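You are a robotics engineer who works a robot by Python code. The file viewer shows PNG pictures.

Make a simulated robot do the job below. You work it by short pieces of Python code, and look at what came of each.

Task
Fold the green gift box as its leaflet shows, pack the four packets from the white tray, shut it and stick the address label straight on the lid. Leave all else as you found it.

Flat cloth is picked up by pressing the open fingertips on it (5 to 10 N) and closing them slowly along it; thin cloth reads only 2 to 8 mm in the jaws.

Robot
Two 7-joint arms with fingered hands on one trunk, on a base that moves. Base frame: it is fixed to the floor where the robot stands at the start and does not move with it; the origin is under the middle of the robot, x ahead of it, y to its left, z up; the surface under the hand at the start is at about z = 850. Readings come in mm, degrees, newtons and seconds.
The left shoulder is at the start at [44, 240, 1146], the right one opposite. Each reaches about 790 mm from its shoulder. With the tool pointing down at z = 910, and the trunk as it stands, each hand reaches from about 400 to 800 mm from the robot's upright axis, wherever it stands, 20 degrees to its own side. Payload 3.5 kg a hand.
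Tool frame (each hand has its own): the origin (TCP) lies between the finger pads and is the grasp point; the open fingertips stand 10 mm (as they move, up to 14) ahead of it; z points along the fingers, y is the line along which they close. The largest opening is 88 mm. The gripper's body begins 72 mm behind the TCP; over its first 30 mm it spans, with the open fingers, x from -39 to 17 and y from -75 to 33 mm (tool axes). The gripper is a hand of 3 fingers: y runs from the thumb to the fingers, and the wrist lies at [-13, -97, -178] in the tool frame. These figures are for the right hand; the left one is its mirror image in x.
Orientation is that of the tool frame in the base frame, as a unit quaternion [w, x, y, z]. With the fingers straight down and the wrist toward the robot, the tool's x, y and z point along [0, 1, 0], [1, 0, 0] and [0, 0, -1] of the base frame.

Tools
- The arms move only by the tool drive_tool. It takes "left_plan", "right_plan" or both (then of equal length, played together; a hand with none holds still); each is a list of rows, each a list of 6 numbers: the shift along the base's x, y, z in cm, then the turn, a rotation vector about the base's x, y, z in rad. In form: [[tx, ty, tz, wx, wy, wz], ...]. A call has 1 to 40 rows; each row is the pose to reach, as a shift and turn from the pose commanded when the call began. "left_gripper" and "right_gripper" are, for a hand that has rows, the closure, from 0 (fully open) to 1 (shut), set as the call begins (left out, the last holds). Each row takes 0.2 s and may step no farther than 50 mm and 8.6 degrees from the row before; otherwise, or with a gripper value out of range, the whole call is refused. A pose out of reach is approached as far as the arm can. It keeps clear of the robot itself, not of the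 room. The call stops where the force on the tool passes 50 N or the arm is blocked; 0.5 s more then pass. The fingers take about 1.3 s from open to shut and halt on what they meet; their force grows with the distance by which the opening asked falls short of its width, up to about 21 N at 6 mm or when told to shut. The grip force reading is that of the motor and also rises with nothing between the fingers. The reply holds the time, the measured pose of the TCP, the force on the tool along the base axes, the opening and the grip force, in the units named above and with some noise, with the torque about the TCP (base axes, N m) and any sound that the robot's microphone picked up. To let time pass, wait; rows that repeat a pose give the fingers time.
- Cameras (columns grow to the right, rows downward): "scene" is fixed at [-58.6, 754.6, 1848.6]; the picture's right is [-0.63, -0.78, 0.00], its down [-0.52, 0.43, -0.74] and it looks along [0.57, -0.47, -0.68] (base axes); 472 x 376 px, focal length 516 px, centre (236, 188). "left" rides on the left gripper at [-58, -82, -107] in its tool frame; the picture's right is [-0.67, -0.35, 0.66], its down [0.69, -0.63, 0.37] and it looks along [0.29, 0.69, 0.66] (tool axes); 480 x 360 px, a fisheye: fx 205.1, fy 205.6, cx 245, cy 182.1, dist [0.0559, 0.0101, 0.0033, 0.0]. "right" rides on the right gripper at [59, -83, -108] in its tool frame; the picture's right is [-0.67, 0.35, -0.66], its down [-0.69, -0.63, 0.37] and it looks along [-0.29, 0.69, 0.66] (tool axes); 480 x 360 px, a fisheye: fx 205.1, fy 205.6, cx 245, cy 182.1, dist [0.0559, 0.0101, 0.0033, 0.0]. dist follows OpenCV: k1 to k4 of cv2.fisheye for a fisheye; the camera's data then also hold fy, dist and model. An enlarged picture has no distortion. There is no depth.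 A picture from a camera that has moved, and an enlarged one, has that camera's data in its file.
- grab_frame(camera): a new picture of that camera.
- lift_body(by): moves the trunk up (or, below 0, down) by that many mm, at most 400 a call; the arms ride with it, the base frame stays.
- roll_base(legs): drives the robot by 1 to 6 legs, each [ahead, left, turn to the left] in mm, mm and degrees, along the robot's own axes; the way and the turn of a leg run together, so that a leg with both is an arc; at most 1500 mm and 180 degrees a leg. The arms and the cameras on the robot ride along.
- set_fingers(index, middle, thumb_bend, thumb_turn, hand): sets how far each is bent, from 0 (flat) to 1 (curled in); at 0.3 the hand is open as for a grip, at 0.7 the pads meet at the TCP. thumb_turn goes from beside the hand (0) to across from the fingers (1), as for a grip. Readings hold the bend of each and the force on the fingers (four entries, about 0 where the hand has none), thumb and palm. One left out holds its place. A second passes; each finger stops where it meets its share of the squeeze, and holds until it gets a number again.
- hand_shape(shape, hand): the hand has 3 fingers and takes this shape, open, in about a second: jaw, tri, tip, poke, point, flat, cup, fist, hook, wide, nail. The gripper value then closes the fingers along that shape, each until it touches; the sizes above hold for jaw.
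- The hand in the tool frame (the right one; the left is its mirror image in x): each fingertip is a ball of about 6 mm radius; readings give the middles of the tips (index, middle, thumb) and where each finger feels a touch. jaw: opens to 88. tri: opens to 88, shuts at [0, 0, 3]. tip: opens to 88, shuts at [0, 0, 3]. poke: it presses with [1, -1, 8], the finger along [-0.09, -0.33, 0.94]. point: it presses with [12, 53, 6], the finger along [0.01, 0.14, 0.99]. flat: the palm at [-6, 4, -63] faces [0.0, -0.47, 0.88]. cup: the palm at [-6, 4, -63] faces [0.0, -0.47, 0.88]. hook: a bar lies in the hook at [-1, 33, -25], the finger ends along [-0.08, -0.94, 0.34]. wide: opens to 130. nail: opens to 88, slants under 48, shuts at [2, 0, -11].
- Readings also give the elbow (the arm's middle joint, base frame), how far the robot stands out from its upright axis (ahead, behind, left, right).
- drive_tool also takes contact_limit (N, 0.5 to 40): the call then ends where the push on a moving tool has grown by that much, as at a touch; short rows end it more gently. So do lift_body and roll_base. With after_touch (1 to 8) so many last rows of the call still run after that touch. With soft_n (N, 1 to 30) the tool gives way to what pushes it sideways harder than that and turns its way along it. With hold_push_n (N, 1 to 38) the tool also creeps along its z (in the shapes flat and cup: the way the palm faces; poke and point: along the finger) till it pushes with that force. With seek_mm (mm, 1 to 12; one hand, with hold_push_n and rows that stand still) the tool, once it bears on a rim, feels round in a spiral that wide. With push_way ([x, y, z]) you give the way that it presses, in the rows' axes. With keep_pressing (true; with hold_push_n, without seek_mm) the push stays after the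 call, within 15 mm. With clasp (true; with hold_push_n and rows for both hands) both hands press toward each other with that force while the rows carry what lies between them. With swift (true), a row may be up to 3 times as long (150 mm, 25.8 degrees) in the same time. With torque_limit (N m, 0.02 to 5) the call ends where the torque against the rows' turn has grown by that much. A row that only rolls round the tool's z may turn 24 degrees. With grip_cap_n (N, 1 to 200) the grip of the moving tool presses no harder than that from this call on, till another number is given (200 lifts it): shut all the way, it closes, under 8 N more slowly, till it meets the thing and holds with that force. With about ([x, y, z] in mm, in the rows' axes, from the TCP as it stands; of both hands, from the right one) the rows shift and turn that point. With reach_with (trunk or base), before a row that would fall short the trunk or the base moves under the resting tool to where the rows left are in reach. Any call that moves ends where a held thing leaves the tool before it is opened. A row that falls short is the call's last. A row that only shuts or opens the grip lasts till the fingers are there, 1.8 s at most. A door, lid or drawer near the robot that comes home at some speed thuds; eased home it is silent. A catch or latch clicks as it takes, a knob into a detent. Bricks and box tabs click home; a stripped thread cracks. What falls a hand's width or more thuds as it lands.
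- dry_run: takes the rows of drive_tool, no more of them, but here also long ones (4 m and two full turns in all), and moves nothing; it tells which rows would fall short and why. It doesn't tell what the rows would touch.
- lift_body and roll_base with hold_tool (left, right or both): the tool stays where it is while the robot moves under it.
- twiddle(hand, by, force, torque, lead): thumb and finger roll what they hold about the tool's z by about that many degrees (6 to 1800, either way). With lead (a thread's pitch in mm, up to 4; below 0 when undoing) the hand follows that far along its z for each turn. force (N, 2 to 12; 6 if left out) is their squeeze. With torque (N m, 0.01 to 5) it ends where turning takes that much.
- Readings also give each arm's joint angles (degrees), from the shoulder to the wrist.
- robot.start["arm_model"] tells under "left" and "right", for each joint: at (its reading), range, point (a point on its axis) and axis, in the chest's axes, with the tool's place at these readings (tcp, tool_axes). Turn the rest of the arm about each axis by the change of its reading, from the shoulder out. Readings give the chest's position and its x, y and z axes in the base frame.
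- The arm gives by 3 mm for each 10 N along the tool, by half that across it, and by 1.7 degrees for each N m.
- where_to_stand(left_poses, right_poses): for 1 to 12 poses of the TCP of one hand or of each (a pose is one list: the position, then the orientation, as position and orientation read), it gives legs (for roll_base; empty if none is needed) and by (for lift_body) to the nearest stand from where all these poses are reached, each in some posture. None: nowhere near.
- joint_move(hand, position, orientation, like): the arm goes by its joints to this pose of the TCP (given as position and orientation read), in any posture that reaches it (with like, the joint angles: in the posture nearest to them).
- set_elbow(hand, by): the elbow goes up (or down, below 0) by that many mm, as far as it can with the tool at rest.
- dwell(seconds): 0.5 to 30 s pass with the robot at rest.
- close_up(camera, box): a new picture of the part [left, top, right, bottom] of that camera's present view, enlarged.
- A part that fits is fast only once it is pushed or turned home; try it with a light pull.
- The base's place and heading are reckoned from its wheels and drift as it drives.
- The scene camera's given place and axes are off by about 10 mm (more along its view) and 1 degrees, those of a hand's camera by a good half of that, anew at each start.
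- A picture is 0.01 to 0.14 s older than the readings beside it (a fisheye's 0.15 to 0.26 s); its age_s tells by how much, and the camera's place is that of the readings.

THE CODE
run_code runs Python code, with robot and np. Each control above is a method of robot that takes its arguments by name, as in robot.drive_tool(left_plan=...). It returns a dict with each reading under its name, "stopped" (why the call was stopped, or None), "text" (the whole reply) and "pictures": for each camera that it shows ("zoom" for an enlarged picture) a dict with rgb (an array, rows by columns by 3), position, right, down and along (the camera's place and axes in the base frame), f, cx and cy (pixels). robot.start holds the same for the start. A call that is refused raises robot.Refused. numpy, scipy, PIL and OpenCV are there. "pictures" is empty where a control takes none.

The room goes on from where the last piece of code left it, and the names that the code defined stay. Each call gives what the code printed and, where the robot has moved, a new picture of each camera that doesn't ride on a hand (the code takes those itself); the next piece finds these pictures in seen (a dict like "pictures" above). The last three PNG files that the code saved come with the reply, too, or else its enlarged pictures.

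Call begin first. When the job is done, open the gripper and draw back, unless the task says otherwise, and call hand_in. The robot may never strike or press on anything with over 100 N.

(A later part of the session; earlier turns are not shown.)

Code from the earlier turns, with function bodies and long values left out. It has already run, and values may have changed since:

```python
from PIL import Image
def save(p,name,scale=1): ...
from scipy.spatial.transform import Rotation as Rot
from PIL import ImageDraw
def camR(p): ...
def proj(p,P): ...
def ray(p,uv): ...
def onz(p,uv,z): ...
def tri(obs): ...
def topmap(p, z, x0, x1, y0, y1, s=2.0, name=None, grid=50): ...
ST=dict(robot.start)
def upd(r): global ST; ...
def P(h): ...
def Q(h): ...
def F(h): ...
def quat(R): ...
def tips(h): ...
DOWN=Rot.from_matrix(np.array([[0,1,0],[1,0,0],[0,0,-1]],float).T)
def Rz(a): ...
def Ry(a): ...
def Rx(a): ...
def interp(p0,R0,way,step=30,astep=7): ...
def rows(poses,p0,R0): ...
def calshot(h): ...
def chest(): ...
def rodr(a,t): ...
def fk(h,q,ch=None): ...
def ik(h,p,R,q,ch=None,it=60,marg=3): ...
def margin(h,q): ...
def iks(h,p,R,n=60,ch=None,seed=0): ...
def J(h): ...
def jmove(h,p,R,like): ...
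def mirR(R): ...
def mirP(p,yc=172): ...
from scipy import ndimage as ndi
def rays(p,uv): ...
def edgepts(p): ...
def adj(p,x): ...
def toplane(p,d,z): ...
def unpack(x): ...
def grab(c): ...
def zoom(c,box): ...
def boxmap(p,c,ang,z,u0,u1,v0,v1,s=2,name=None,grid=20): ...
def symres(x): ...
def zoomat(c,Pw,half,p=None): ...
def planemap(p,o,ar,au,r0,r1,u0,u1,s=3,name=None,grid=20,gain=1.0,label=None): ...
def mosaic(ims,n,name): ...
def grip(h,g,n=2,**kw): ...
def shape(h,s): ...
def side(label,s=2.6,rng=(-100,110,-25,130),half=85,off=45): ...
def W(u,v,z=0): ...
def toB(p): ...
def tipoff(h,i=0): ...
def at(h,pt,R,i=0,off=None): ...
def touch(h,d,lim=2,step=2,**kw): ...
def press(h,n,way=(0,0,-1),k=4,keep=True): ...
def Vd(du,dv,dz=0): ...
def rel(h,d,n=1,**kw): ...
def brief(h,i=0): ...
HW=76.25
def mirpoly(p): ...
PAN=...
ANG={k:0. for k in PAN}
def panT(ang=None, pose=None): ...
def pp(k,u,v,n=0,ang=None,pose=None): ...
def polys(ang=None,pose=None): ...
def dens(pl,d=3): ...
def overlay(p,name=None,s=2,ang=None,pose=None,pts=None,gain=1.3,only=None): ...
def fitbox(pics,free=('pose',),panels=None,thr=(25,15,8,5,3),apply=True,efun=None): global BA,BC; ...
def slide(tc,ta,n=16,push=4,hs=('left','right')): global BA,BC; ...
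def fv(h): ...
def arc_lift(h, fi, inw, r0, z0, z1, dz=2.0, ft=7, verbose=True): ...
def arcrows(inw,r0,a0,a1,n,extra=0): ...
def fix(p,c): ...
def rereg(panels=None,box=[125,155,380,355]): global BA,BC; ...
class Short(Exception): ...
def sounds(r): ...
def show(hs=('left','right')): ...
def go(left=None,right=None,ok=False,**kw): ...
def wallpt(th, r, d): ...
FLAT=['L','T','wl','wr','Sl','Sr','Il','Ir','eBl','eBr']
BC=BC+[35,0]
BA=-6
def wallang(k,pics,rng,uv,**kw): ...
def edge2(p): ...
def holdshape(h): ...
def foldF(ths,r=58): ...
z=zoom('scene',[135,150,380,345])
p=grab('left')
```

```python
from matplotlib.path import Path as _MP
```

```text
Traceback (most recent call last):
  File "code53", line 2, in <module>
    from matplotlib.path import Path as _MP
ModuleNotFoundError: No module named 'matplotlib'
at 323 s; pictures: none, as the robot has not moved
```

```python
def inpoly(q,poly):
    x,y=q[:,0],q[:,1]; ins=np.zeros(len(q),bool); poly=np.array(poly,float)
    for (x0,y0),(x1,y1) in zip(poly,np.roll(poly,-1,0)):
        if y0!=y1: ins^=((y0>y)!=(y1>y))&(x<(x1-x0)*(y-y0)/(y1-y0)+x0)
    return ins
def visible(X,o,T,skip=None,eps=2.5):
    vis=np.ones(len(X),bool)
    for k,(R,t) in T.items():
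        if k==skip: continue
        a=(o-t)@R; b=(X-t)@R; d=b-a
        with np.errstate(all='ignore'): s=-a[2]/d[:,2]
        m=(s>0)&(s<1-eps/np.linalg.norm(d,axis=1))&(abs(b[:,2])>1.0)
        if m.any():
            q=a+d[m]*s[m,None]; vis[np.where(m)[0][inpoly(q[:,[1,0]],PAN[k][3])]]=False
    return vis
LOC={k:dens(np.array([[b,a,0] for a,b in PAN[k][3]],float),2.5) for k in PAN}
def gradimg(p):
    if '_g' not in p:
        a=np.sqrt(p['rgb'].astype(float)); a=np.dstack([a.mean(2),2*(a[...,0]-a[...,1])])
        sg=1.0
        p['_g']=(np.dstack([ndi.gaussian_filter(a[...,c],sg,order=(0,1)) for c in range(2)]),np.dstack([ndi.gaussian_filter(a[...,c],sg,order=(1,0)) for c in range(2)]))
    return p['_g']
def escore(pics,panels,ang,pose=None):
    T=panT(ang,pose); tot=0
    for p in pics:
        gx,gy=gradimg(p); H,Wd=gx.shape[:2]; o=np.array(p['position'])
        for k in panels:
            X=LOC[k]@T[k][0].T+T[k][1]; uv=proj(p,X); tn=np.roll(uv,-1,0)-uv; ln=np.linalg.norm(tn,axis=1)+1e-9; tn/=ln[:,None]
            m=(uv[:,0]>2)&(uv[:,0]<Wd-3)&(uv[:,1]>2)&(uv[:,1]<H-3)&visible(X,o,T,k)&((X-o)@np.array(p['along'])>5)
            if not m.any(): continue
            c=[uv[m,1],uv[m,0]]
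            g=np.sqrt(sum((ndi.map_coordinates(gx[...,j],c,order=1)*tn[m,1]-ndi.map_coordinates(gy[...,j],c,order=1)*tn[m,0])**2 for j in range(2)))
            tot+=np.minimum(g,0.8).sum()
    return tot
def kids(k): return [k]+[j for c in PAN if PAN[c][0]==k for j in kids(c)]
def scan(k,pics,lo,hi,panels=None,step=1.0,apply=True):
    A_=np.arange(lo,hi+.01,step); S=np.array([escore(pics,panels or kids(k),{**ANG,k:a}) for a in A_])
    S2=ndi.gaussian_filter1d(S,0.8); i=S2.argmax(); 
    print(k,'=',A_[i],'score',S2[i].round(),'median',np.median(S2).round())
    if apply: ANG[k]=float(A_[i])
    return A_[i]
def overlay(p,name=None,s=2,ang=None,pose=None,pts=None,gain=1.3,only=None,hid=True):
    a=(255*(p['rgb']/255.)**(1/gain)).astype(np.uint8)
    im=Image.fromarray(a).resize((int(a.shape[1]*s),int(a.shape[0]*s)),Image.LANCZOS); d=ImageDraw.Draw(im,'RGBA'); T=panT(ang,pose)
    for k,pl in polys(ang,pose).items():
        if only is not None and k not in only: continue
        X=dens(pl,5); ok=((X-p['position'])@np.array(p['along']))>5
        if hid: ok&=visible(X,np.array(p['position']),T,k)
        for u,v in (proj(p,X[ok])+.5)*s: d.ellipse([u-1,v-1,u+1,v+1],fill=(255,60,60,220))
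    if pts is not None:
        for u,v in (proj(p,np.array(pts))+.5)*s: d.ellipse([u-4,v-4,u+4,v+4],outline=(0,255,255))
    if name: im.save(name)
    return im
pr=grab('right')
for pics in([z],[p],[pr],[z,p,pr]): scan('F',pics,30,130)
mosaic([overlay(z,s=2),overlay(p,s=2)],2,'a.png')
```

```text
F = 59.0 score 331.0 median 153.0
F = 30.0 score 356.0 median 175.0
F = 68.0 score 175.0 median 130.0
F = 67.0 score 733.0 median 470.0
at 323 s; pictures: a.png
```

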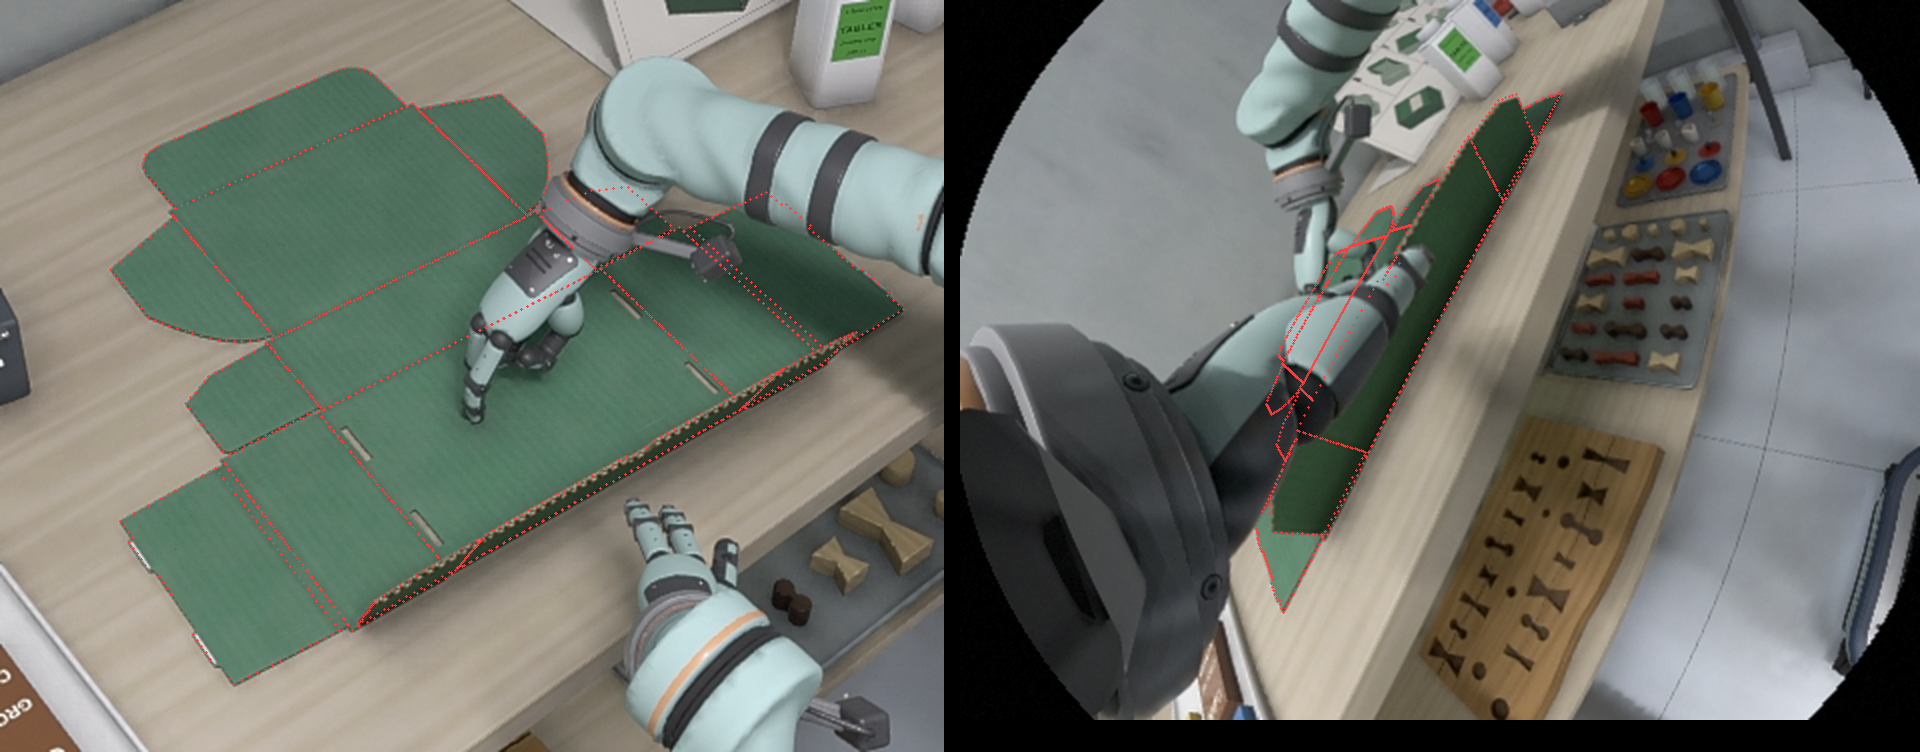

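```python
RL=Rz(-25)*Ry(-25)*DOWN; off=np.array([9.3,88.8,-15.7])
a,z=wallpt(65,52,20); go(left=[at('left',W(38,-HW+a,z),RL,off=off)],step=10)
def foldF(ths,r=52,d=6.5):
    for th in ths:
        a,z=wallpt(th,r,d); go(left=[at('left',W(38,-HW+a,z),RL,off=off)],step=6,quiet=True)
        t=np.radians(th); f=fv('left'); tp=toB(tips('left')[1])
        print(th,tp.round(1),'perp',round(-(f[1]*np.sin(t)+f[2]*np.cos(t)),1),'along',round(-f[1]*np.cos(t)+f[2]*np.sin(t),1),ST['left_finger forces'][:2],ST['left_touch'][1])
foldF([70,80,90,100,110,118,125])
z=zoom('scene',[135,150,380,345]); p=grab('right'); scan('F',[z,p],100,140)
mosaic([overlay(z,s=2),overlay(p,s=2)],2,'a.png')
```

```text
left p [360.1 223.5 840.2] tip [  21.8 -130.8   40.2] F [-1.1 -0.5 -0.5] w 0.1 ff [0.0, 0.1, 0.0, 0.0, 0.0, 0.0] j [11, 13, -27, 126, 21, -71, 33] elb [13, 465, 839]
70 [  37.6 -102.1   47.2] perp 0.5 along -0.6 [0.0, 0.0] [13.0, 93.5, -13.0]
80 [ 41.  -93.   50.4] perp 0.6 along -0.4 [0.0, 0.8] [13.2, 97.7, -16.6]
90 [ 37.2 -81.9  51.8] perp 1.7 along 0.0 [0.0, 2.0] [11.7, 94.8, -14.6]
100 [ 37.6 -74.3  52.9] perp 1.3 along -0.8 [0.0, 1.6] [12.5, 95.7, -15.8]
110 [ 37.4 -63.5  54.6] perp 2.3 along 0.0 [0.0, 2.4] [12.6, 97.0, -17.3]
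118 [ 37.2 -57.8  50.3] perp 3.8 along 0.8 [0.0, 3.5] [12.1, 96.4, -16.7]
125 [ 38.9 -52.5  46.4] perp 3.4 along 0.3 [0.0, 3.5] [12.7, 94.2, -14.8]
F = 119.0 score 324.0 median 211.0
at 333 s; pictures: scene, a.png
```

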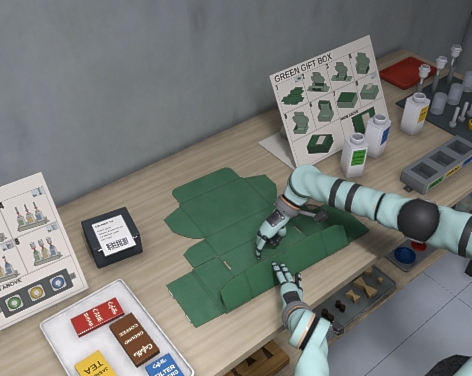

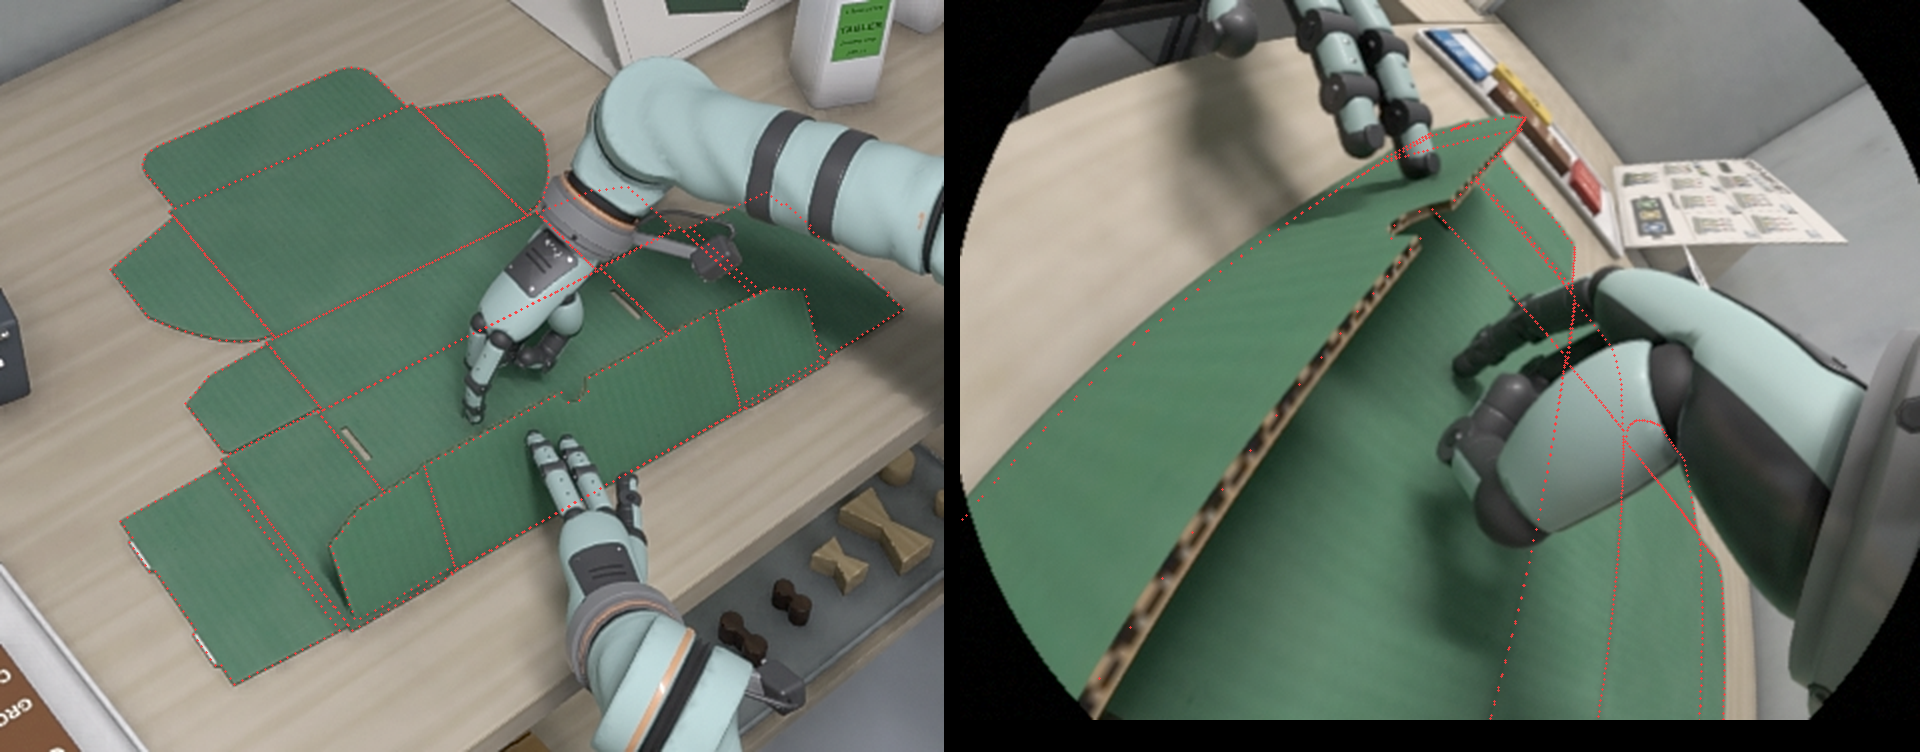

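```python
t=tips('left'); print([toB(a) for a in t])
z1=zoomat('right',t[1],32); z2=zoomat('scene',t[1],30)
mosaic([overlay(z1,s=1.6,pts=t[:2]),overlay(z2,s=2,pts=t[:2])],2,'a.png')
```

```text
[array([ 23.47, -66.62,  48.09]), array([ 38.92, -52.46,  46.37]), array([  13.  , -111.76,   49.5 ])]
at 333 s; pictures: a.png
```

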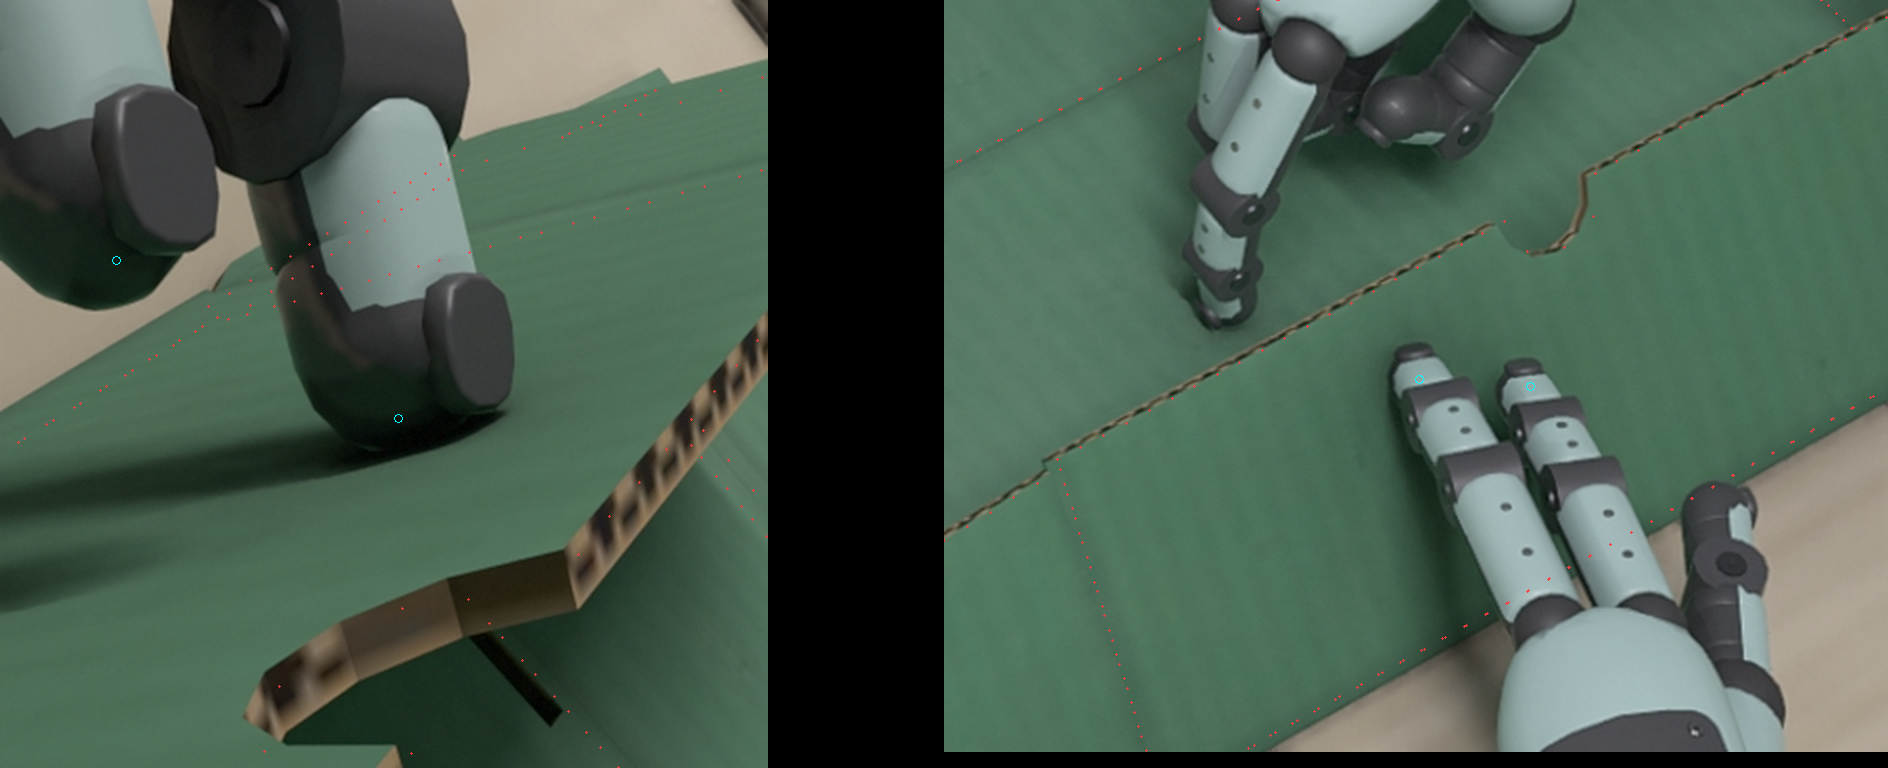

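```python
for s in(2,5,10,15):
    upd(robot.dwell(seconds=s)); print(ST['time_s'],fv('left'),np.linalg.norm(F('left')).round(2),ST['left_finger forces'][:2],ST['right_finger forces'][0])
foldF([115,105,95,85,75,65])
z=zoom('scene',[135,150,380,345]); p=grab('right'); pl=grab('left'); scan('F',[z,p,pl],62,110)
mosaic([overlay(z,s=2),overlay(p,s=2)],2,'a.png')
```

```text
335.4 [-1.06 -3.41  1.8 ] 4.0 [0.0, 3.1] 18.3
340.4 [-1.26 -3.39  2.  ] 4.13 [0.0, 3.1] 19.0
350.4 [ 0.09 -1.02  2.  ] 2.24 [0.1, 2.5] 23.3
365.4 [ 0.03 -1.61  0.9 ] 1.85 [0.1, 2.5] 18.7
115 [ 37.3 -58.2  45.1] perp 2.3 along 0.5 [0.0, 2.3] [14.1, 93.9, -14.3]
105 [ 35.8 -70.9  49.9] perp -0.0 along -0.7 [0.1, 0.6] [10.9, 95.2, -14.8]
95 [ 37.7 -77.2  53.9] perp 1.1 along -1.0 [0.1, 0.1] [10.9, 95.2, -14.8]
85 [ 38.9 -89.8  46.8] perp 0.0 along -0.1 [0.0, 0.1] [10.9, 95.2, -14.8]
75 [ 38.6 -96.1  47.7] perp -0.2 along 0.4 [0.1, 0.0] [10.9, 95.2, -14.8]
65 [  38.1 -105.3   41.1] perp 0.1 along -0.4 [0.0, 0.0] [10.9, 95.2, -14.8]
F = 96.0 score 613.0 median 465.0
at 372 s; pictures: scene, a.png
```

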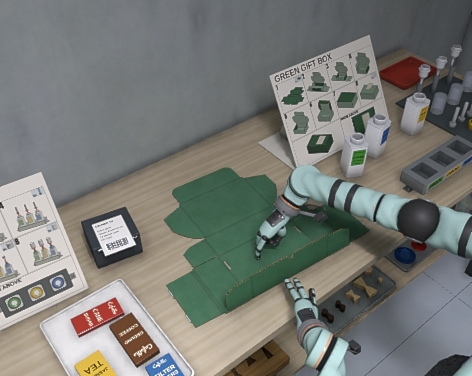

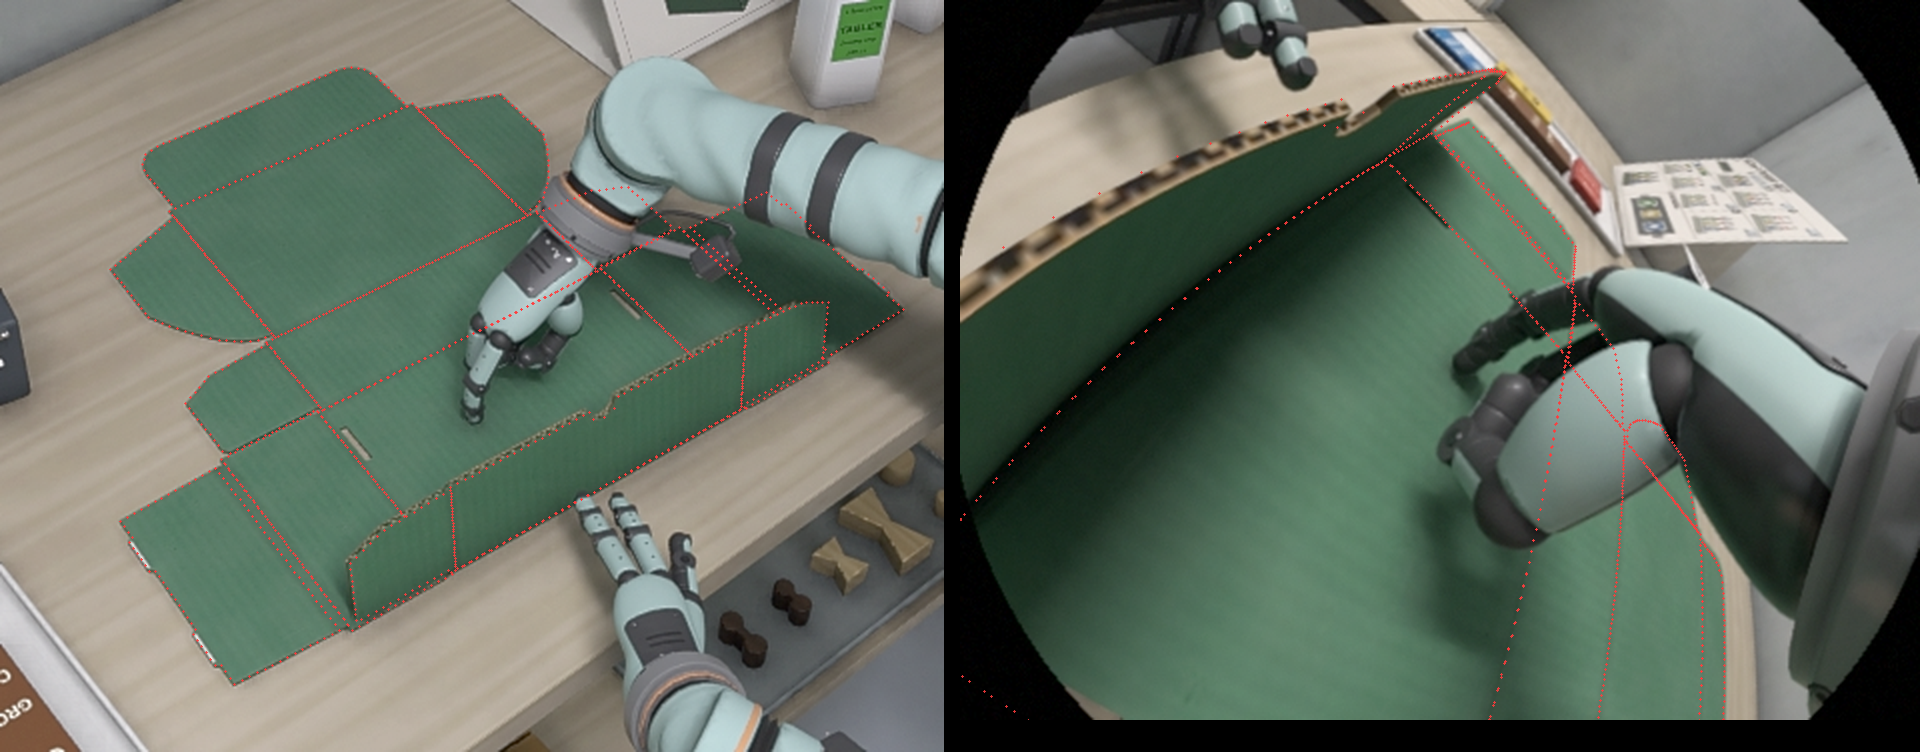

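```python
go(left=[(P('left')+Vd(0,-10,70),None)],right=[(P('right')+[0,0,100],None)],quiet=True)
go(left=((400,380,960),Rz(-50)*DOWN),right=((450,0,990),Rz(70)*DOWN))
def look(box=[135,120,380,345]): return [zoom('scene',box),grab('left'),grab('right')]
ps=look(); scan('F',ps,70,110,step=.5)
upd(robot.dwell(seconds=25)); ps=look(); scan('F',ps,70,110,step=.5)
fitbox(ps[:1],panels=FLAT,thr=(8,5,3))
mosaic([overlay(p,s=1.4) for p in ps],3,'a.png')
```

```text
left p [401.3 378.9 959.1] tip [ 148.2 -111.9  126.7] F [ 0.1 -0.4 -0.2] w 0.1 ff [0.0, 0.0, 0.0, 0.0, 0.0, 0.0] j [40, 42, -4, 114, 104, -116, 31] elb [154, 581, 963]
right p [449.1  -1.3 992. ] tip [-126.7  -73.6  135.7] F [ 0.6 -0.4 -0.1] w 36.4 ff [0.0, 0.1, 0.0, 0.1, 0.1, 0.0] j [62, 52, -28, 94, 119, -98, 4] elb [212, -252, 1061]
F = 101.0 score 737.0 median 551.0
F = 95.5 score 741.0 median 527.0
fit [542.61 151.82  -6.02] med 0.24 971 []
at 401 s; pictures: scene
```

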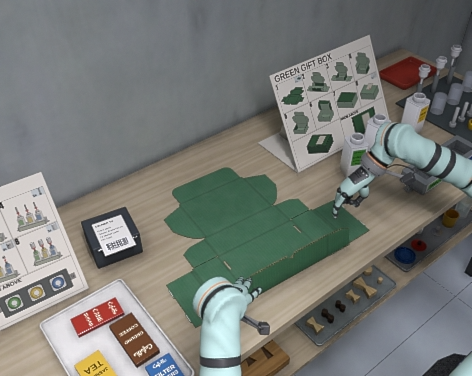

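View /workdir/runs/start0/a.png

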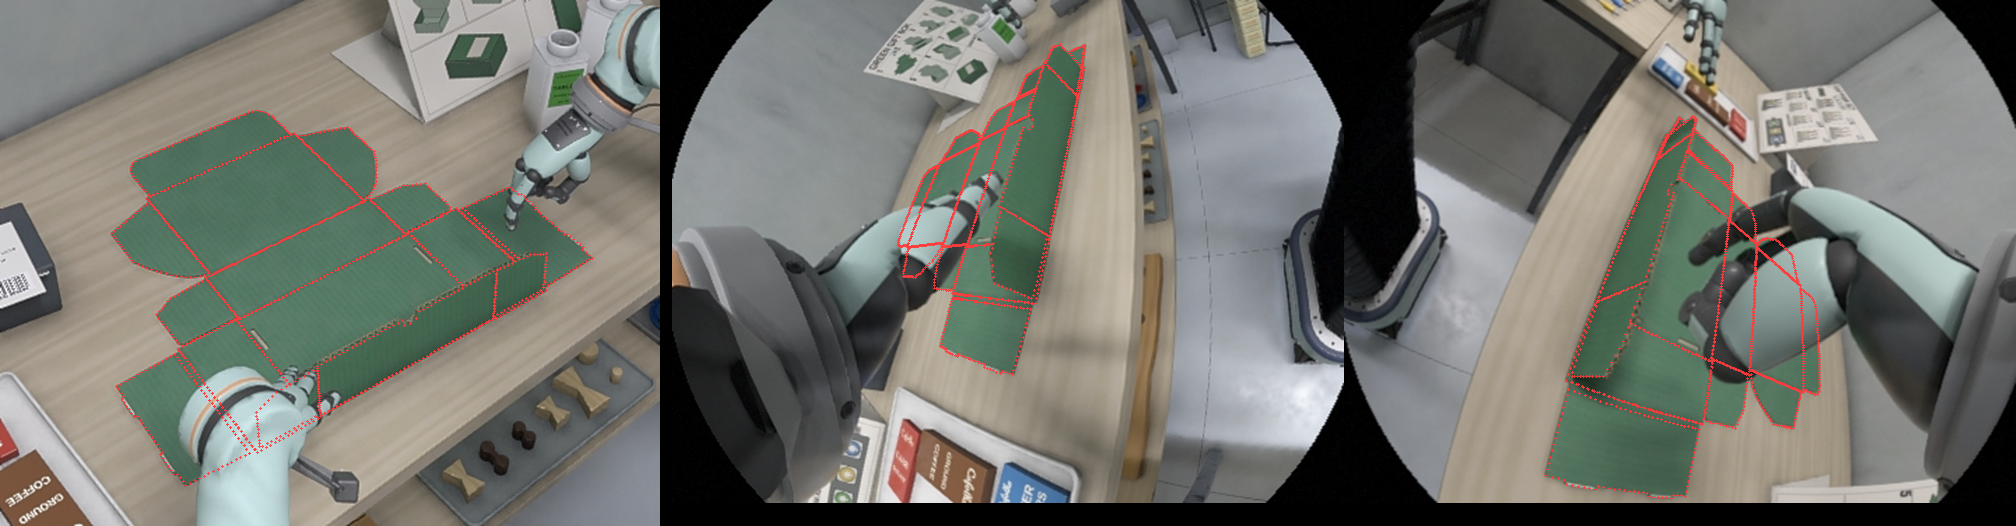

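```python
def look(box=[135,120,380,345]):
    upd(robot.dwell(seconds=0.5)); return [zoom('scene',box),grab('left'),grab('right')]
def mosaic(ims,n,name):
    w=max(i.width for i in ims); h=max(i.height for i in ims); m=Image.new('RGB',(w*n,h*((len(ims)+n-1)//n)))
    for k,i in enumerate(ims): m.paste(i,((k%n)*w,(k//n)*h))
    if max(m.size)>1900: f=1900/max(m.size); m=m.resize((int(m.width*f),int(m.height*f)),Image.LANCZOS)
    m.save(name)
shape('left','jaw'); shape('right','jaw')
R=Rz(BA)*Ry(6)*DOWN
pl_,pr_=pp('F',98,-124),pp('F',-98,-124); print(toB(pl_))
up=-R.apply([0,0,1])
go(left=(pl_+up*60,R),right=(pr_+up*60,R),left_gripper=0.5,right_gripper=0.5)
go(left=(pl_,R),right=(pr_,R),step=12)
upd(robot.drive_tool(left_plan=[[0]*6]*3,right_plan=[[0]*6]*3,left_gripper=1,right_gripper=1,grip_cap_n=9)); show()
print(ST['left_fingertips'],ST['right_fingertips'],ST['left_grasp_force'],ST['right_grasp_force'])
ps=look(); mosaic([overlay(p,s=1.3) for p in ps],3,'a.png')
```

```text
[ 98.   -71.67  46.63]
left p [486.8 256.6 960. ] tip [ 93.4 -39.1 100.2] F [-0.2  0.2 -1.1] w 43.4 ff [0.0, 0.1, 0.0, 0.0, 0.0, 0.0] j [64, 26, -29, 95, 78, -126, 86] elb [251, 470, 1009]
right p [467.9  61.1 958.5] tip [-92.6 -37.1  97.7] F [-0.1 -0.4 -0.3] w 44.4 ff [0.0, 0.0, 0.1, 0.0, 0.0, 0.0] j [76, 44, -53, 101, 88, -114, 108] elb [257, -188, 1092]
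left p [481.6 257.8 899.5] tip [ 94.  -44.4  39.9] F [-0.5 -0.6 -0.1] w 43.4 ff [0.0, 0.0, 0.0, 0.1, 0.0, 0.0] j [57, 25, -31, 95, 67, -117, 80] elb [224, 474, 974]
right p [461.5  62.9 899.7] tip [-91.5 -43.7  38.9] F [-0.1 -0.7  0.1] w 44.4 ff [0.0, 0.1, 0.0, 0.1, 0.0, 0.0] j [70, 42, -56, 102, 79, -108, 106] elb [246, -198, 1058]
left p [481.6 257.6 899.5] tip [ 93.4 -67.8  43.3] F [ 0.1 -0.7  0.2] w 1.9 ff [4.3, 2.6, 0.0, 0.0, 7.1, 0.0] j [57, 25, -31, 95, 67, -117, 80] elb [224, 474, 974]
right p [461.6  62.8 899.7] tip [-91.3 -69.6  43.8] F [ 0.5  0.5 -0.3] w 0.9 ff [6.9, 1.8, 0.0, 0.1, 8.3, 0.0] j [70, 42, -56, 102, 79, -108, 106] elb [246, -198, 1058]
[[-5.4, 4.2, 2.5], [9.9, 4.6, 3.0], [-0.3, -6.7, 2.3]] [[5.7, 1.9, 2.4], [-9.4, 3.4, 2.1], [0.2, -8.1, 2.4]] 9.5 9.0
at 411 s; pictures: scene, a.png
```

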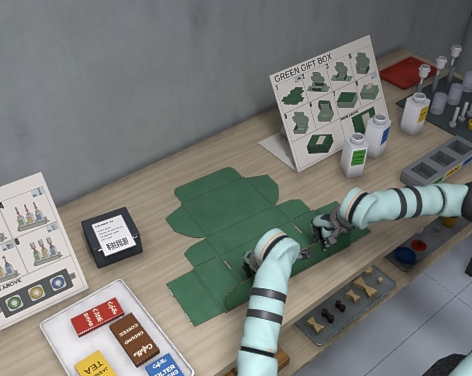

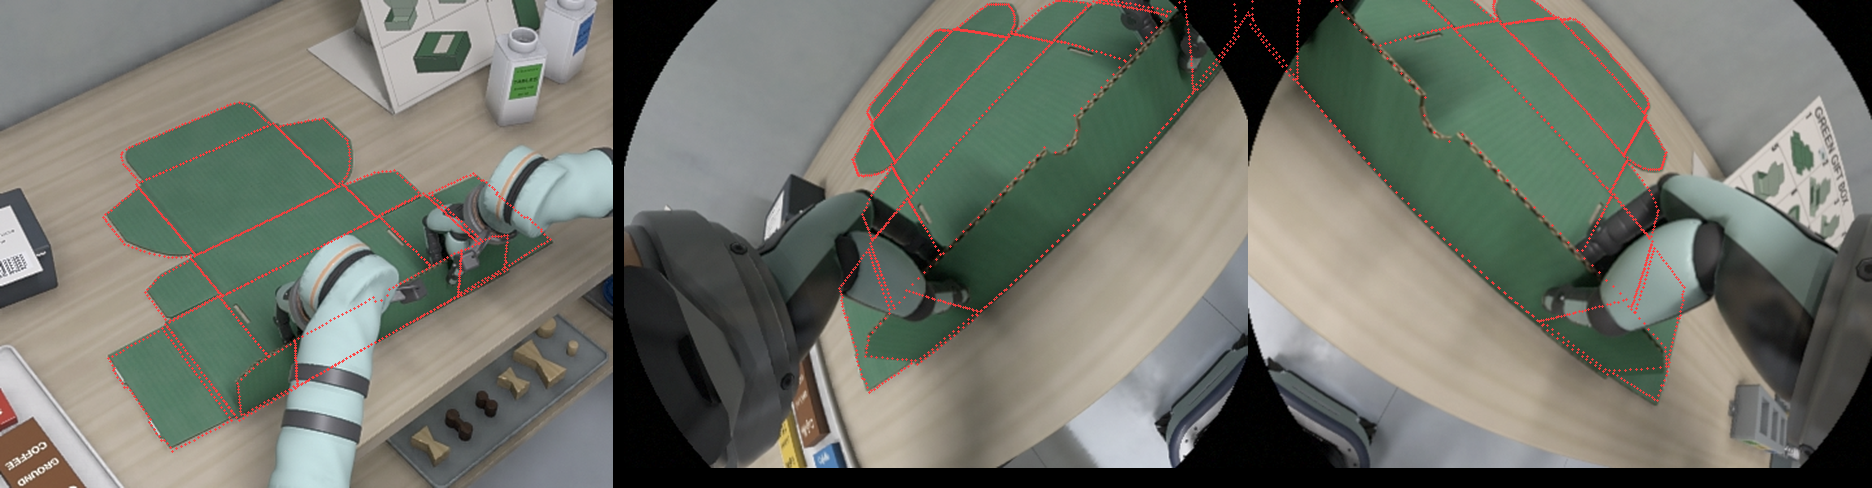

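```python
def carry(tc,ta,hs=('left','right'),lift=3,n=14):
    global BC,BA
    pl={h:[] for h in hs}
    for i in range(0,n+2):
        f=min(i/n,1); c=BC+(np.array(tc)-BC)*f; a=(ta-BA)*f
        for h in hs:
            t=P(h); d=np.r_[c,t[2]]+Rz(a).apply(t-np.r_[BC,t[2]])-t
            pl[h].append([float(d[0]/10),float(d[1]/10),lift/10 if i<=n else 0,0,0,float(np.radians(a))])
    r=upd(robot.drive_tool(**{h+'_plan':pl[h] for h in hs})); sounds(r); show(hs)
    BC=np.array(tc,float); BA=ta
carry((470,170),0)
ps=look(); fitbox(ps[:1],panels=FLAT,thr=(20,15,8,5,3)); mosaic([overlay(p,s=1.3) for p in ps],3,'a.png')
```

```text
left p [398.1 268.6 900.4] tip [  96.  -151.5   44.2] F [ 1.4  0.4 -0.1] w 0.6 ff [3.9, 3.5, 0.0, 0.0, 7.3, 0.0] j [48, 28, -32, 116, 77, -137, 105] elb [193, 499, 945]
right p [398.1  73.4 899.9] tip [ -86.8 -135.3   42.7] F [-0.4  0.2 -1. ] w 0.2 ff [7.4, 1.4, 0.1, 0.1, 8.7, 0.1] j [66, 46, -56, 116, 80, -112, 112] elb [235, -212, 1052]
fit [468.82 169.81  -1.01] med 0.21 914 []
at 415 s; pictures: scene, a.png
```

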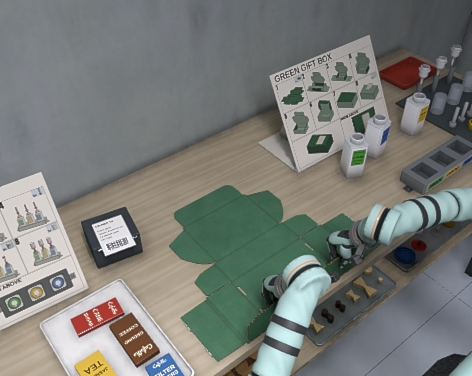

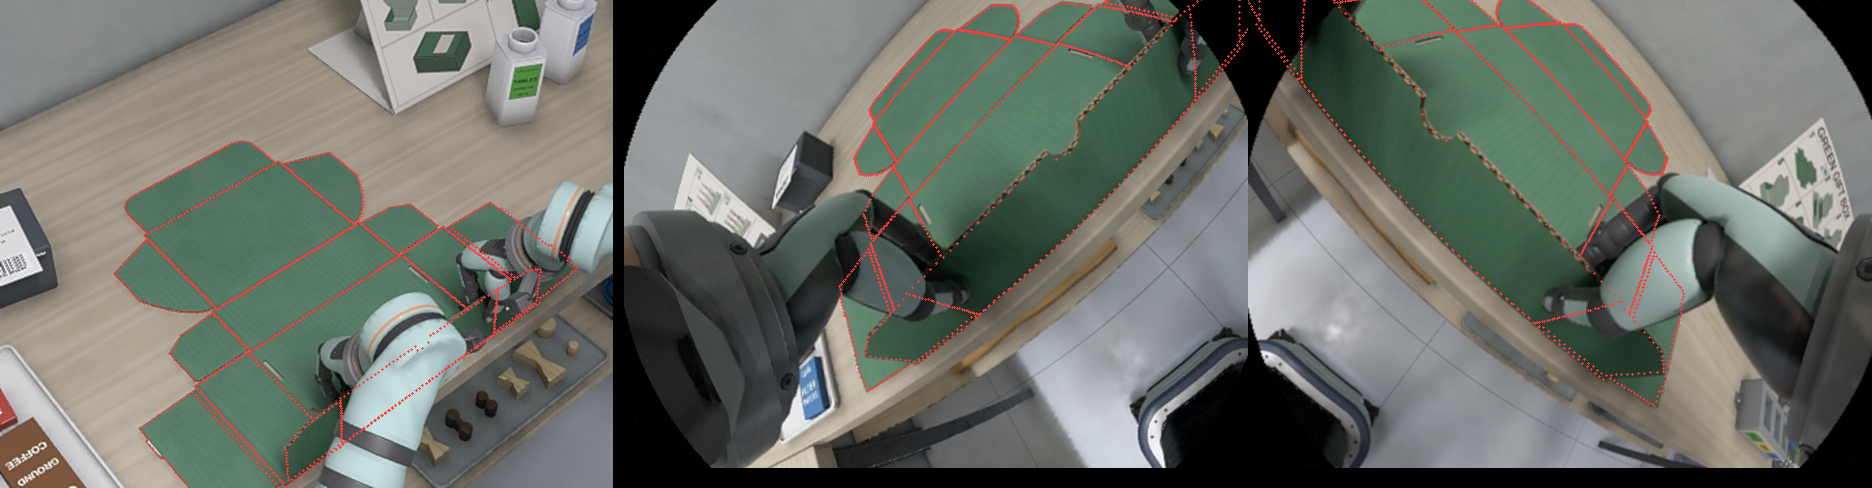

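```python
upd(robot.drive_tool(left_plan=[[0]*6]*2,right_plan=[[0]*6]*2,left_gripper=0.55,right_gripper=0.55))
go(left=(P('left')+[6,0,70],None),right=(P('right')+[6,0,70],None),quiet=True)
go(left=((400,370,1000),Rz(-60)*DOWN),right=((400,-10,1000),Rz(45)*DOWN))
upd(robot.set_elbow(hand='left',by=80))
r=upd(robot.roll_base(legs=[[95,0,0]])); sounds(r); print(ST['robot x, y, heading']); upd(robot.dwell(seconds=0.5))
rereg(FLAT,[135,150,380,360]); show()
s_=grab('scene'); pr=grab('right')
for n,uv,z in(('bottle1 base',(353,178),851.5),('bottle2 base',(378,158),851.5),('bottle1 top',(357,136),990),('bottle2 top',(381,117),990),('leaf corner',(298,171),851.5),('caddy',(413,192),851.5)):
    print(n,onz(s_,uv,z).round())
save(pr,'a.png',2)
```

```text
left p [400.6 370.2 998.8] tip [174.5 -63.  143. ] F [-0.2 -0.6  0.4] w 38.9 ff [0.0, 0.0, 0.1, 0.2, 0.0, 0.0] j [46, 38, -1, 110, 117, -129, 31] elb [182, 564, 972]
right p [ 399.7  -10.2 1000.1] tip [-158.7  -51.2  143.5] F [0.  0.1 0. ] w 38.6 ff [0.0, 0.1, 0.0, 0.0, 0.0, 0.0] j [55, 62, -26, 117, 103, -92, 39] elb [171, -295, 1069]
[6.7, 170.5, -0.1]
fit [468.42 170.14  -1.17] med 0.23 893 []
fit [468.45 169.63  -1.23] med 0.39 1025 []
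scene shift [ 0.03 -0.52 -0.06]
left p [495.7 369.4 999.1] tip [175.7  31.8 143.2] F [ 0.2 -0.1 -0.3] w 38.9 ff [0.1, 0.0, 0.0, 0.0, 0.0, 0.0] j [51, 60, -20, 111, 115, -97, 19] elb [262, 632, 1054]
right p [ 497.   -10.6 1000.1] tip [-157.    47.1  143.4] F [-0.1  0.7 -0.1] w 38.6 ff [0.0, 0.1, 0.1, 0.0, 0.0, 0.1] j [55, 62, -26, 117, 103, -92, 39] elb [265, -293, 1070]
bottle1 base [ 612. -236.  852.]
bottle2 base [ 624. -368.  852.]
bottle1 top [ 632. -246.  990.]
bottle2 top [ 648. -372.  990.]
leaf corner [ 739. -134.  852.]
caddy [ 461. -322.  852.]
at 424 s; pictures: scene, a.png
```

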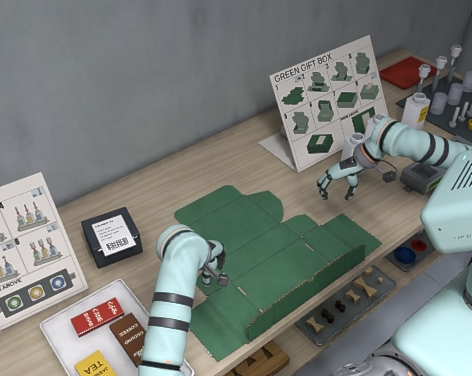

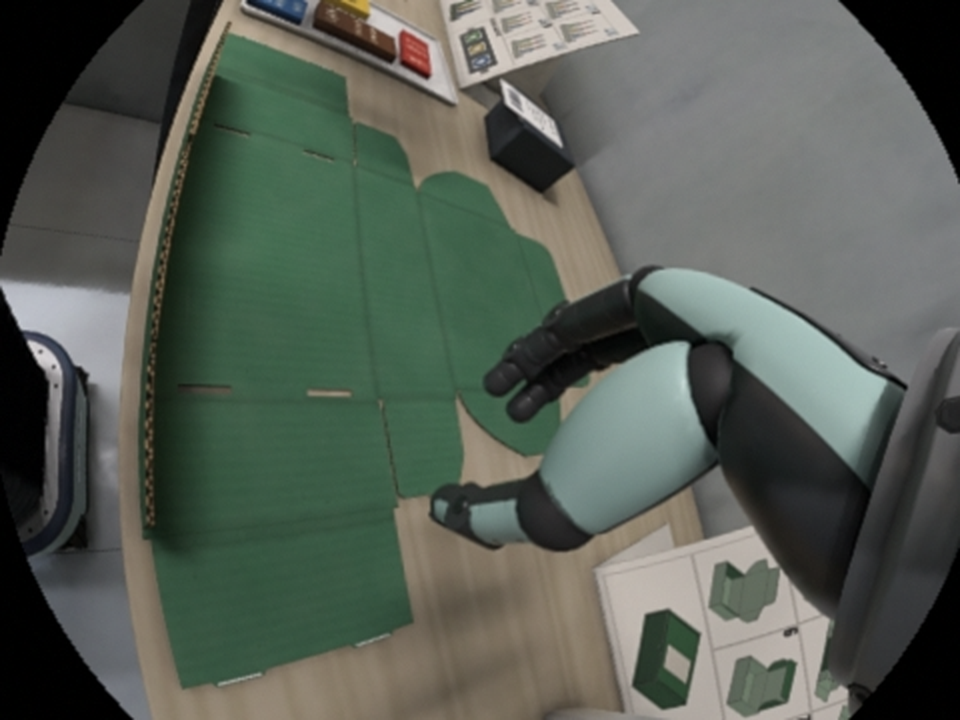

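```python
def arcpts(a,b,L,bulge,n=8):
    a,b=np.array(a,float),np.array(b,float); c=np.linalg.norm(b-a); e=(b-a)/c
    m=np.array(bulge,float); m-=e*(m@e); m/=np.linalg.norm(m)+1e-9
    if c>=L*0.995: return a+(b-a)*np.linspace(0,1,n)[:,None]
    from scipy.optimize import brentq
    t=brentq(lambda t:np.sin(t)/t-c/L,1e-4,3.1); r=L/(2*t); s=np.linspace(-t,t,n)
    return (a+b)/2+e*(r*np.sin(s))[:,None]+m*(r*(np.cos(s)-np.cos(t)))[:,None]
def handsph(h,ft=None):
    ft=np.array(ft if ft is not None else ST[h+'_fingertips'],float).copy(); sx=1 if h=='right' else -1; ft[:,0]*=sx; S=[]
    for nm,a,b,L in(('index',(6,27,-67),ft[0],76),('middle',(-10,27,-67),ft[1],82)):
        d=b-np.array(a); S+=[(nm+('tip' if i==7 else ''),p,7. if i<7 else 6.) for i,p in enumerate(arcpts(a,b,L,(0,d[2],-d[1])))]
    d=ft[2]-np.array((5,-22,-82.)); pts=arcpts((5,-22,-82),ft[2],92,(0.5*(ft[2,0]>20),-d[2]*(ft[2,0]<=20),d[1]*(ft[2,0]<=20)),9)
    S+=[('thumb'+('tip' if i==8 else ''),p,r) for i,(p,r) in enumerate(zip(pts,(10,13,13,11,9,7.5,7.5,7,6)))]
    for f in np.linspace(0,1,5):
        for x in(-12,6): S.append(('palm',np.array([x,-45+68*f,-98+29*f]),12.))
    S+=[('flange',np.array([-12.7,-60,-129]),40.),('cam',np.array([62,-91,-116.]),25.),('cam',np.array([35,-78,-124.]),14.),('wrist',np.array([-12.7,-97,-178.]),52.)]
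    return [s[0] for s in S],np.array([s[1] for s in S])*[sx,1,1],np.array([s[2] for s in S])
ENV={'table':((381,-1200,800),(1050,1200,851.5)),'bottle1':((598,-285,850),(675,-205,995)),'bottle2':((605,-410,850),(690,-330,995)),'caddy':((440,-600,850),(540,-305,910)),
 'leaflet':((738,-460,850),(900,-128,1090)),'dispenser':((755,380,850),(900,512,925)),'soapleaf':((755,555,850),(920,900,1090)),'tray':((405,487,850),(738,692,880)),'wall':((1050,-1200,0),(1100,1200,2000))}
def d2poly(q,poly):
    poly=np.array(poly,float); d=np.full(len(q),1e9)
    for a,b in zip(poly,np.roll(poly,-1,0)):
        e=b-a; t=np.clip((q-a)@e/(e@e),0,1); d=np.minimum(d,np.linalg.norm(q-a-t[:,None]*e,axis=1))
    d[inpoly(q,poly)]=0; return d
def body(h,p,R,q=None,ft=None):
    N,X,r=handsph(h,ft); X=np.array(p)+R.apply(X)
    if q is not None:
        pts=fk(h,q)[2]; fa=pts[3]+(pts[5]-pts[3])*np.linspace(0,.85,7)[:,None]; ua=pts[1]+(pts[3]-pts[1])*np.linspace(.3,.9,3)[:,None]
        N=N+['forearm']*7+['upper']*3; X=np.vstack([X,fa,ua]); r=np.r_[r,[55,50,46,45,45,48,50],[55]*3]
    return N,X,r
def clear(B,ang=None,T=None,lim=15,other=None,skip=()):
    N,X,r=B; T=T or panT(ang); out={}
    def add(k,d):
        for n,x in zip(N,d):
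            if x<lim and (n,k) not in skip and n not in skip and k not in skip: out[(n,k)]=min(out.get((n,k),99),round(float(x)))
    for k,(R,t) in T.items():
        b=(X-t)@R; add(k,np.hypot(d2poly(b[:,[1,0]],PAN[k][3]),b[:,2])-r-0.9)
    for k,(a,b) in ENV.items(): add(k,np.linalg.norm(np.maximum(np.maximum(np.array(a)-X,X-np.array(b)),0),axis=1)-r)
    if other is not None:
        D=np.linalg.norm(X[:,None]-other[1][None],axis=2)-r[:,None]-other[2][None]; 
        if D.min()<lim: i,j=np.unravel_index(D.argmin(),D.shape); out[(N[i],'other '+other[0][j])]=round(float(D.min()))
    return ' '.join(f'{a}/{b}:{v}' for (a,b),v in sorted(out.items(),key=lambda kv:kv[1])[:9])
def chk(h,pose,q0=None,ang=None,T=None,ft=None,other=None,lim=12,skip=(),tag=''):
    p,R=pose; q,e=ik(h,p,R,J(h) if q0 is None else q0); B=body(h,p,R,q,ft)
    print(tag,h,q.round().astype(int).tolist(),'e%.0f'%e,'elb',fk(h,q)[2][3].round().astype(int).tolist(),clear(B,ang,T,lim,other,skip)); return q,B
holdshape('left'); print(ST['left_fingertips'])
def baseup(a):
    T=panT({**ANG,'B':a}); hp=W(0,HW,-0.9); Rr=Rot.from_rotvec(Vd(1,0)*np.radians(a)).as_matrix()
    return {k:(Rr@R,hp+Rr@(t-hp)) for k,(R,t) in T.items()}
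T=baseup(50); print(T['L'][0]@[300,0,0]+T['L'][1],T['F'][0]@[-124,0,0]+T['F'][1])
ql,BL=chk('left',at('left',W(70,112,6.5),Rz(-88)*DOWN),T=T)
q=None
for a,tilt in((0,-5),(25,10),(50,30)):
    T=baseup(a); q,_=chk('right',(T['F'][0]@[-124,-35,0]+T['F'][1],Rz(BA+10)*Ry(tilt)*DOWN),q,T=T,other=BL,ft=[[5,6,3],[-9,6,3],[0,-7,3]])
```

```text
[[-3.8, 10.5, 6.5], [6.3, -3.0, -39.6], [-5.8, -2.6, -32.6]]
[768.38 163.17 852.38] [486.02 169.25 996.25]
 left [62, 27, -30, 66, 108, -98, -26] e0 elb [341, 473, 1000] forearm/eFl:-1 indextip/B:0 indextip/table:2 cam/eFl:3 forearm/Il:8 index/B:9 index/table:11
 right [60, 33, -61, 134, 73, -136, 131] e0 elb [323, -167, 987] indextip/F:-1 thumbtip/F:-1 middletip/F:1 index/F:3 thumb/F:7 middle/F:8
 right [71, 34, -50, 121, 103, -137, 127] e0 elb [356, -155, 1047] indextip/F:-1 thumbtip/F:-1 middletip/F:1 index/F:2 middle/F:7 thumb/F:8
 right [83, 31, -48, 91, 125, -138, 113] e0 elb [378, -122, 1100] thumbtip/F:-2 indextip/F:-1 index/F:1 middletip/F:1 middle/F:6 thumb/F:8
at 427 s; pictures: scene
```

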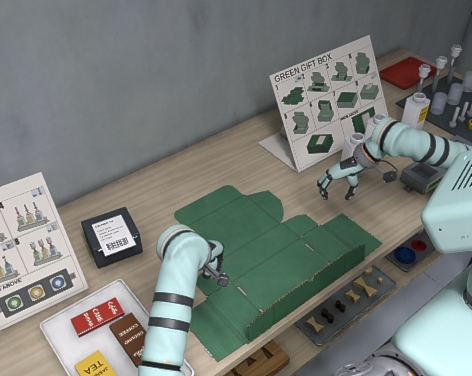

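```python
def holdshape(h,mid=None):
    if ST[h+'_shape']!='poke' or True: shape(h,'poke')
    for k in range(3):
        upd(robot.set_fingers(index=0.42,hand=h))
        if ST[h+'_fingertips'][0][1]>30: break
upd(robot.set_fingers(index=0.42,hand='left')); print(ST['left_fingertips'])
upd(robot.set_fingers(index=0.42,hand='left')); print(ST['left_fingertips'])
R=Rz(-90)*DOWN; T=baseup(52)
ql,BL=chk('left',at('left',W(55,130,6.5),R),q0=[85,45,-70,70,120,-70,-30],T=T,lim=20)
go(left=[at('left',W(55,130,90),R),at('left',W(55,130,20),R)])
upd(robot.set_elbow(hand='left',by=90)); show('left')
touch('left',(0,0,-20),2,quiet=True); press('left',17,k=6)
print(clear(body('left',P('left'),Q('left'),J('left')),T=T,lim=25))
```

```text
[[-3.1, 19.7, 5.3], [6.3, -3.0, -39.6], [-5.8, -2.6, -32.6]]
[[-5.1, 30.7, 3.7], [6.3, -3.0, -39.6], [-5.8, -2.6, -32.6]]
 left [79, 37, -66, 56, 134, -76, -44] e0 elb [368, 488, 1080] indextip/B:0 indextip/table:2 index/B:9 index/table:11 indextip/L:13 index/L:17 cam/eFl:18
left p [605.  251.  877.7] tip [ 47.5 130.6  21.6] F [-0.  -0.2  0.3] w 38.2 ff [0.1, 0.0, 0.0, 0.0, 0.0, 0.0] j [67, 26, -31, 58, 111, -100, -30] elb [352, 464, 1023]
left p [605.1 252.2 877. ] tip [ 48.7 130.7  20.9] F [-0.1  0.   0.7] w 38.2 ff [0.1, 0.0, 0.0, 0.0, 0.1, 0.1] j [85, 40, -78, 59, 143, -70, -46] elb [371, 492, 1113]
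left p [606.  249.7 860.9] tip [ 46.7 130.6   5.3] F [ 3.   0.2 16.6] w 38.0 ff [16.8, 0.0, 0.0, 0.0, 0.0, 0.0] j [82, 38, -76, 56, 142, -70, -49] elb [370, 491, 1097]
indextip/B:-1 indextip/table:1 index/B:8 index/table:10 indextip/L:12 index/L:16 cam/eFl:22
at 437 s; pictures: scene
```

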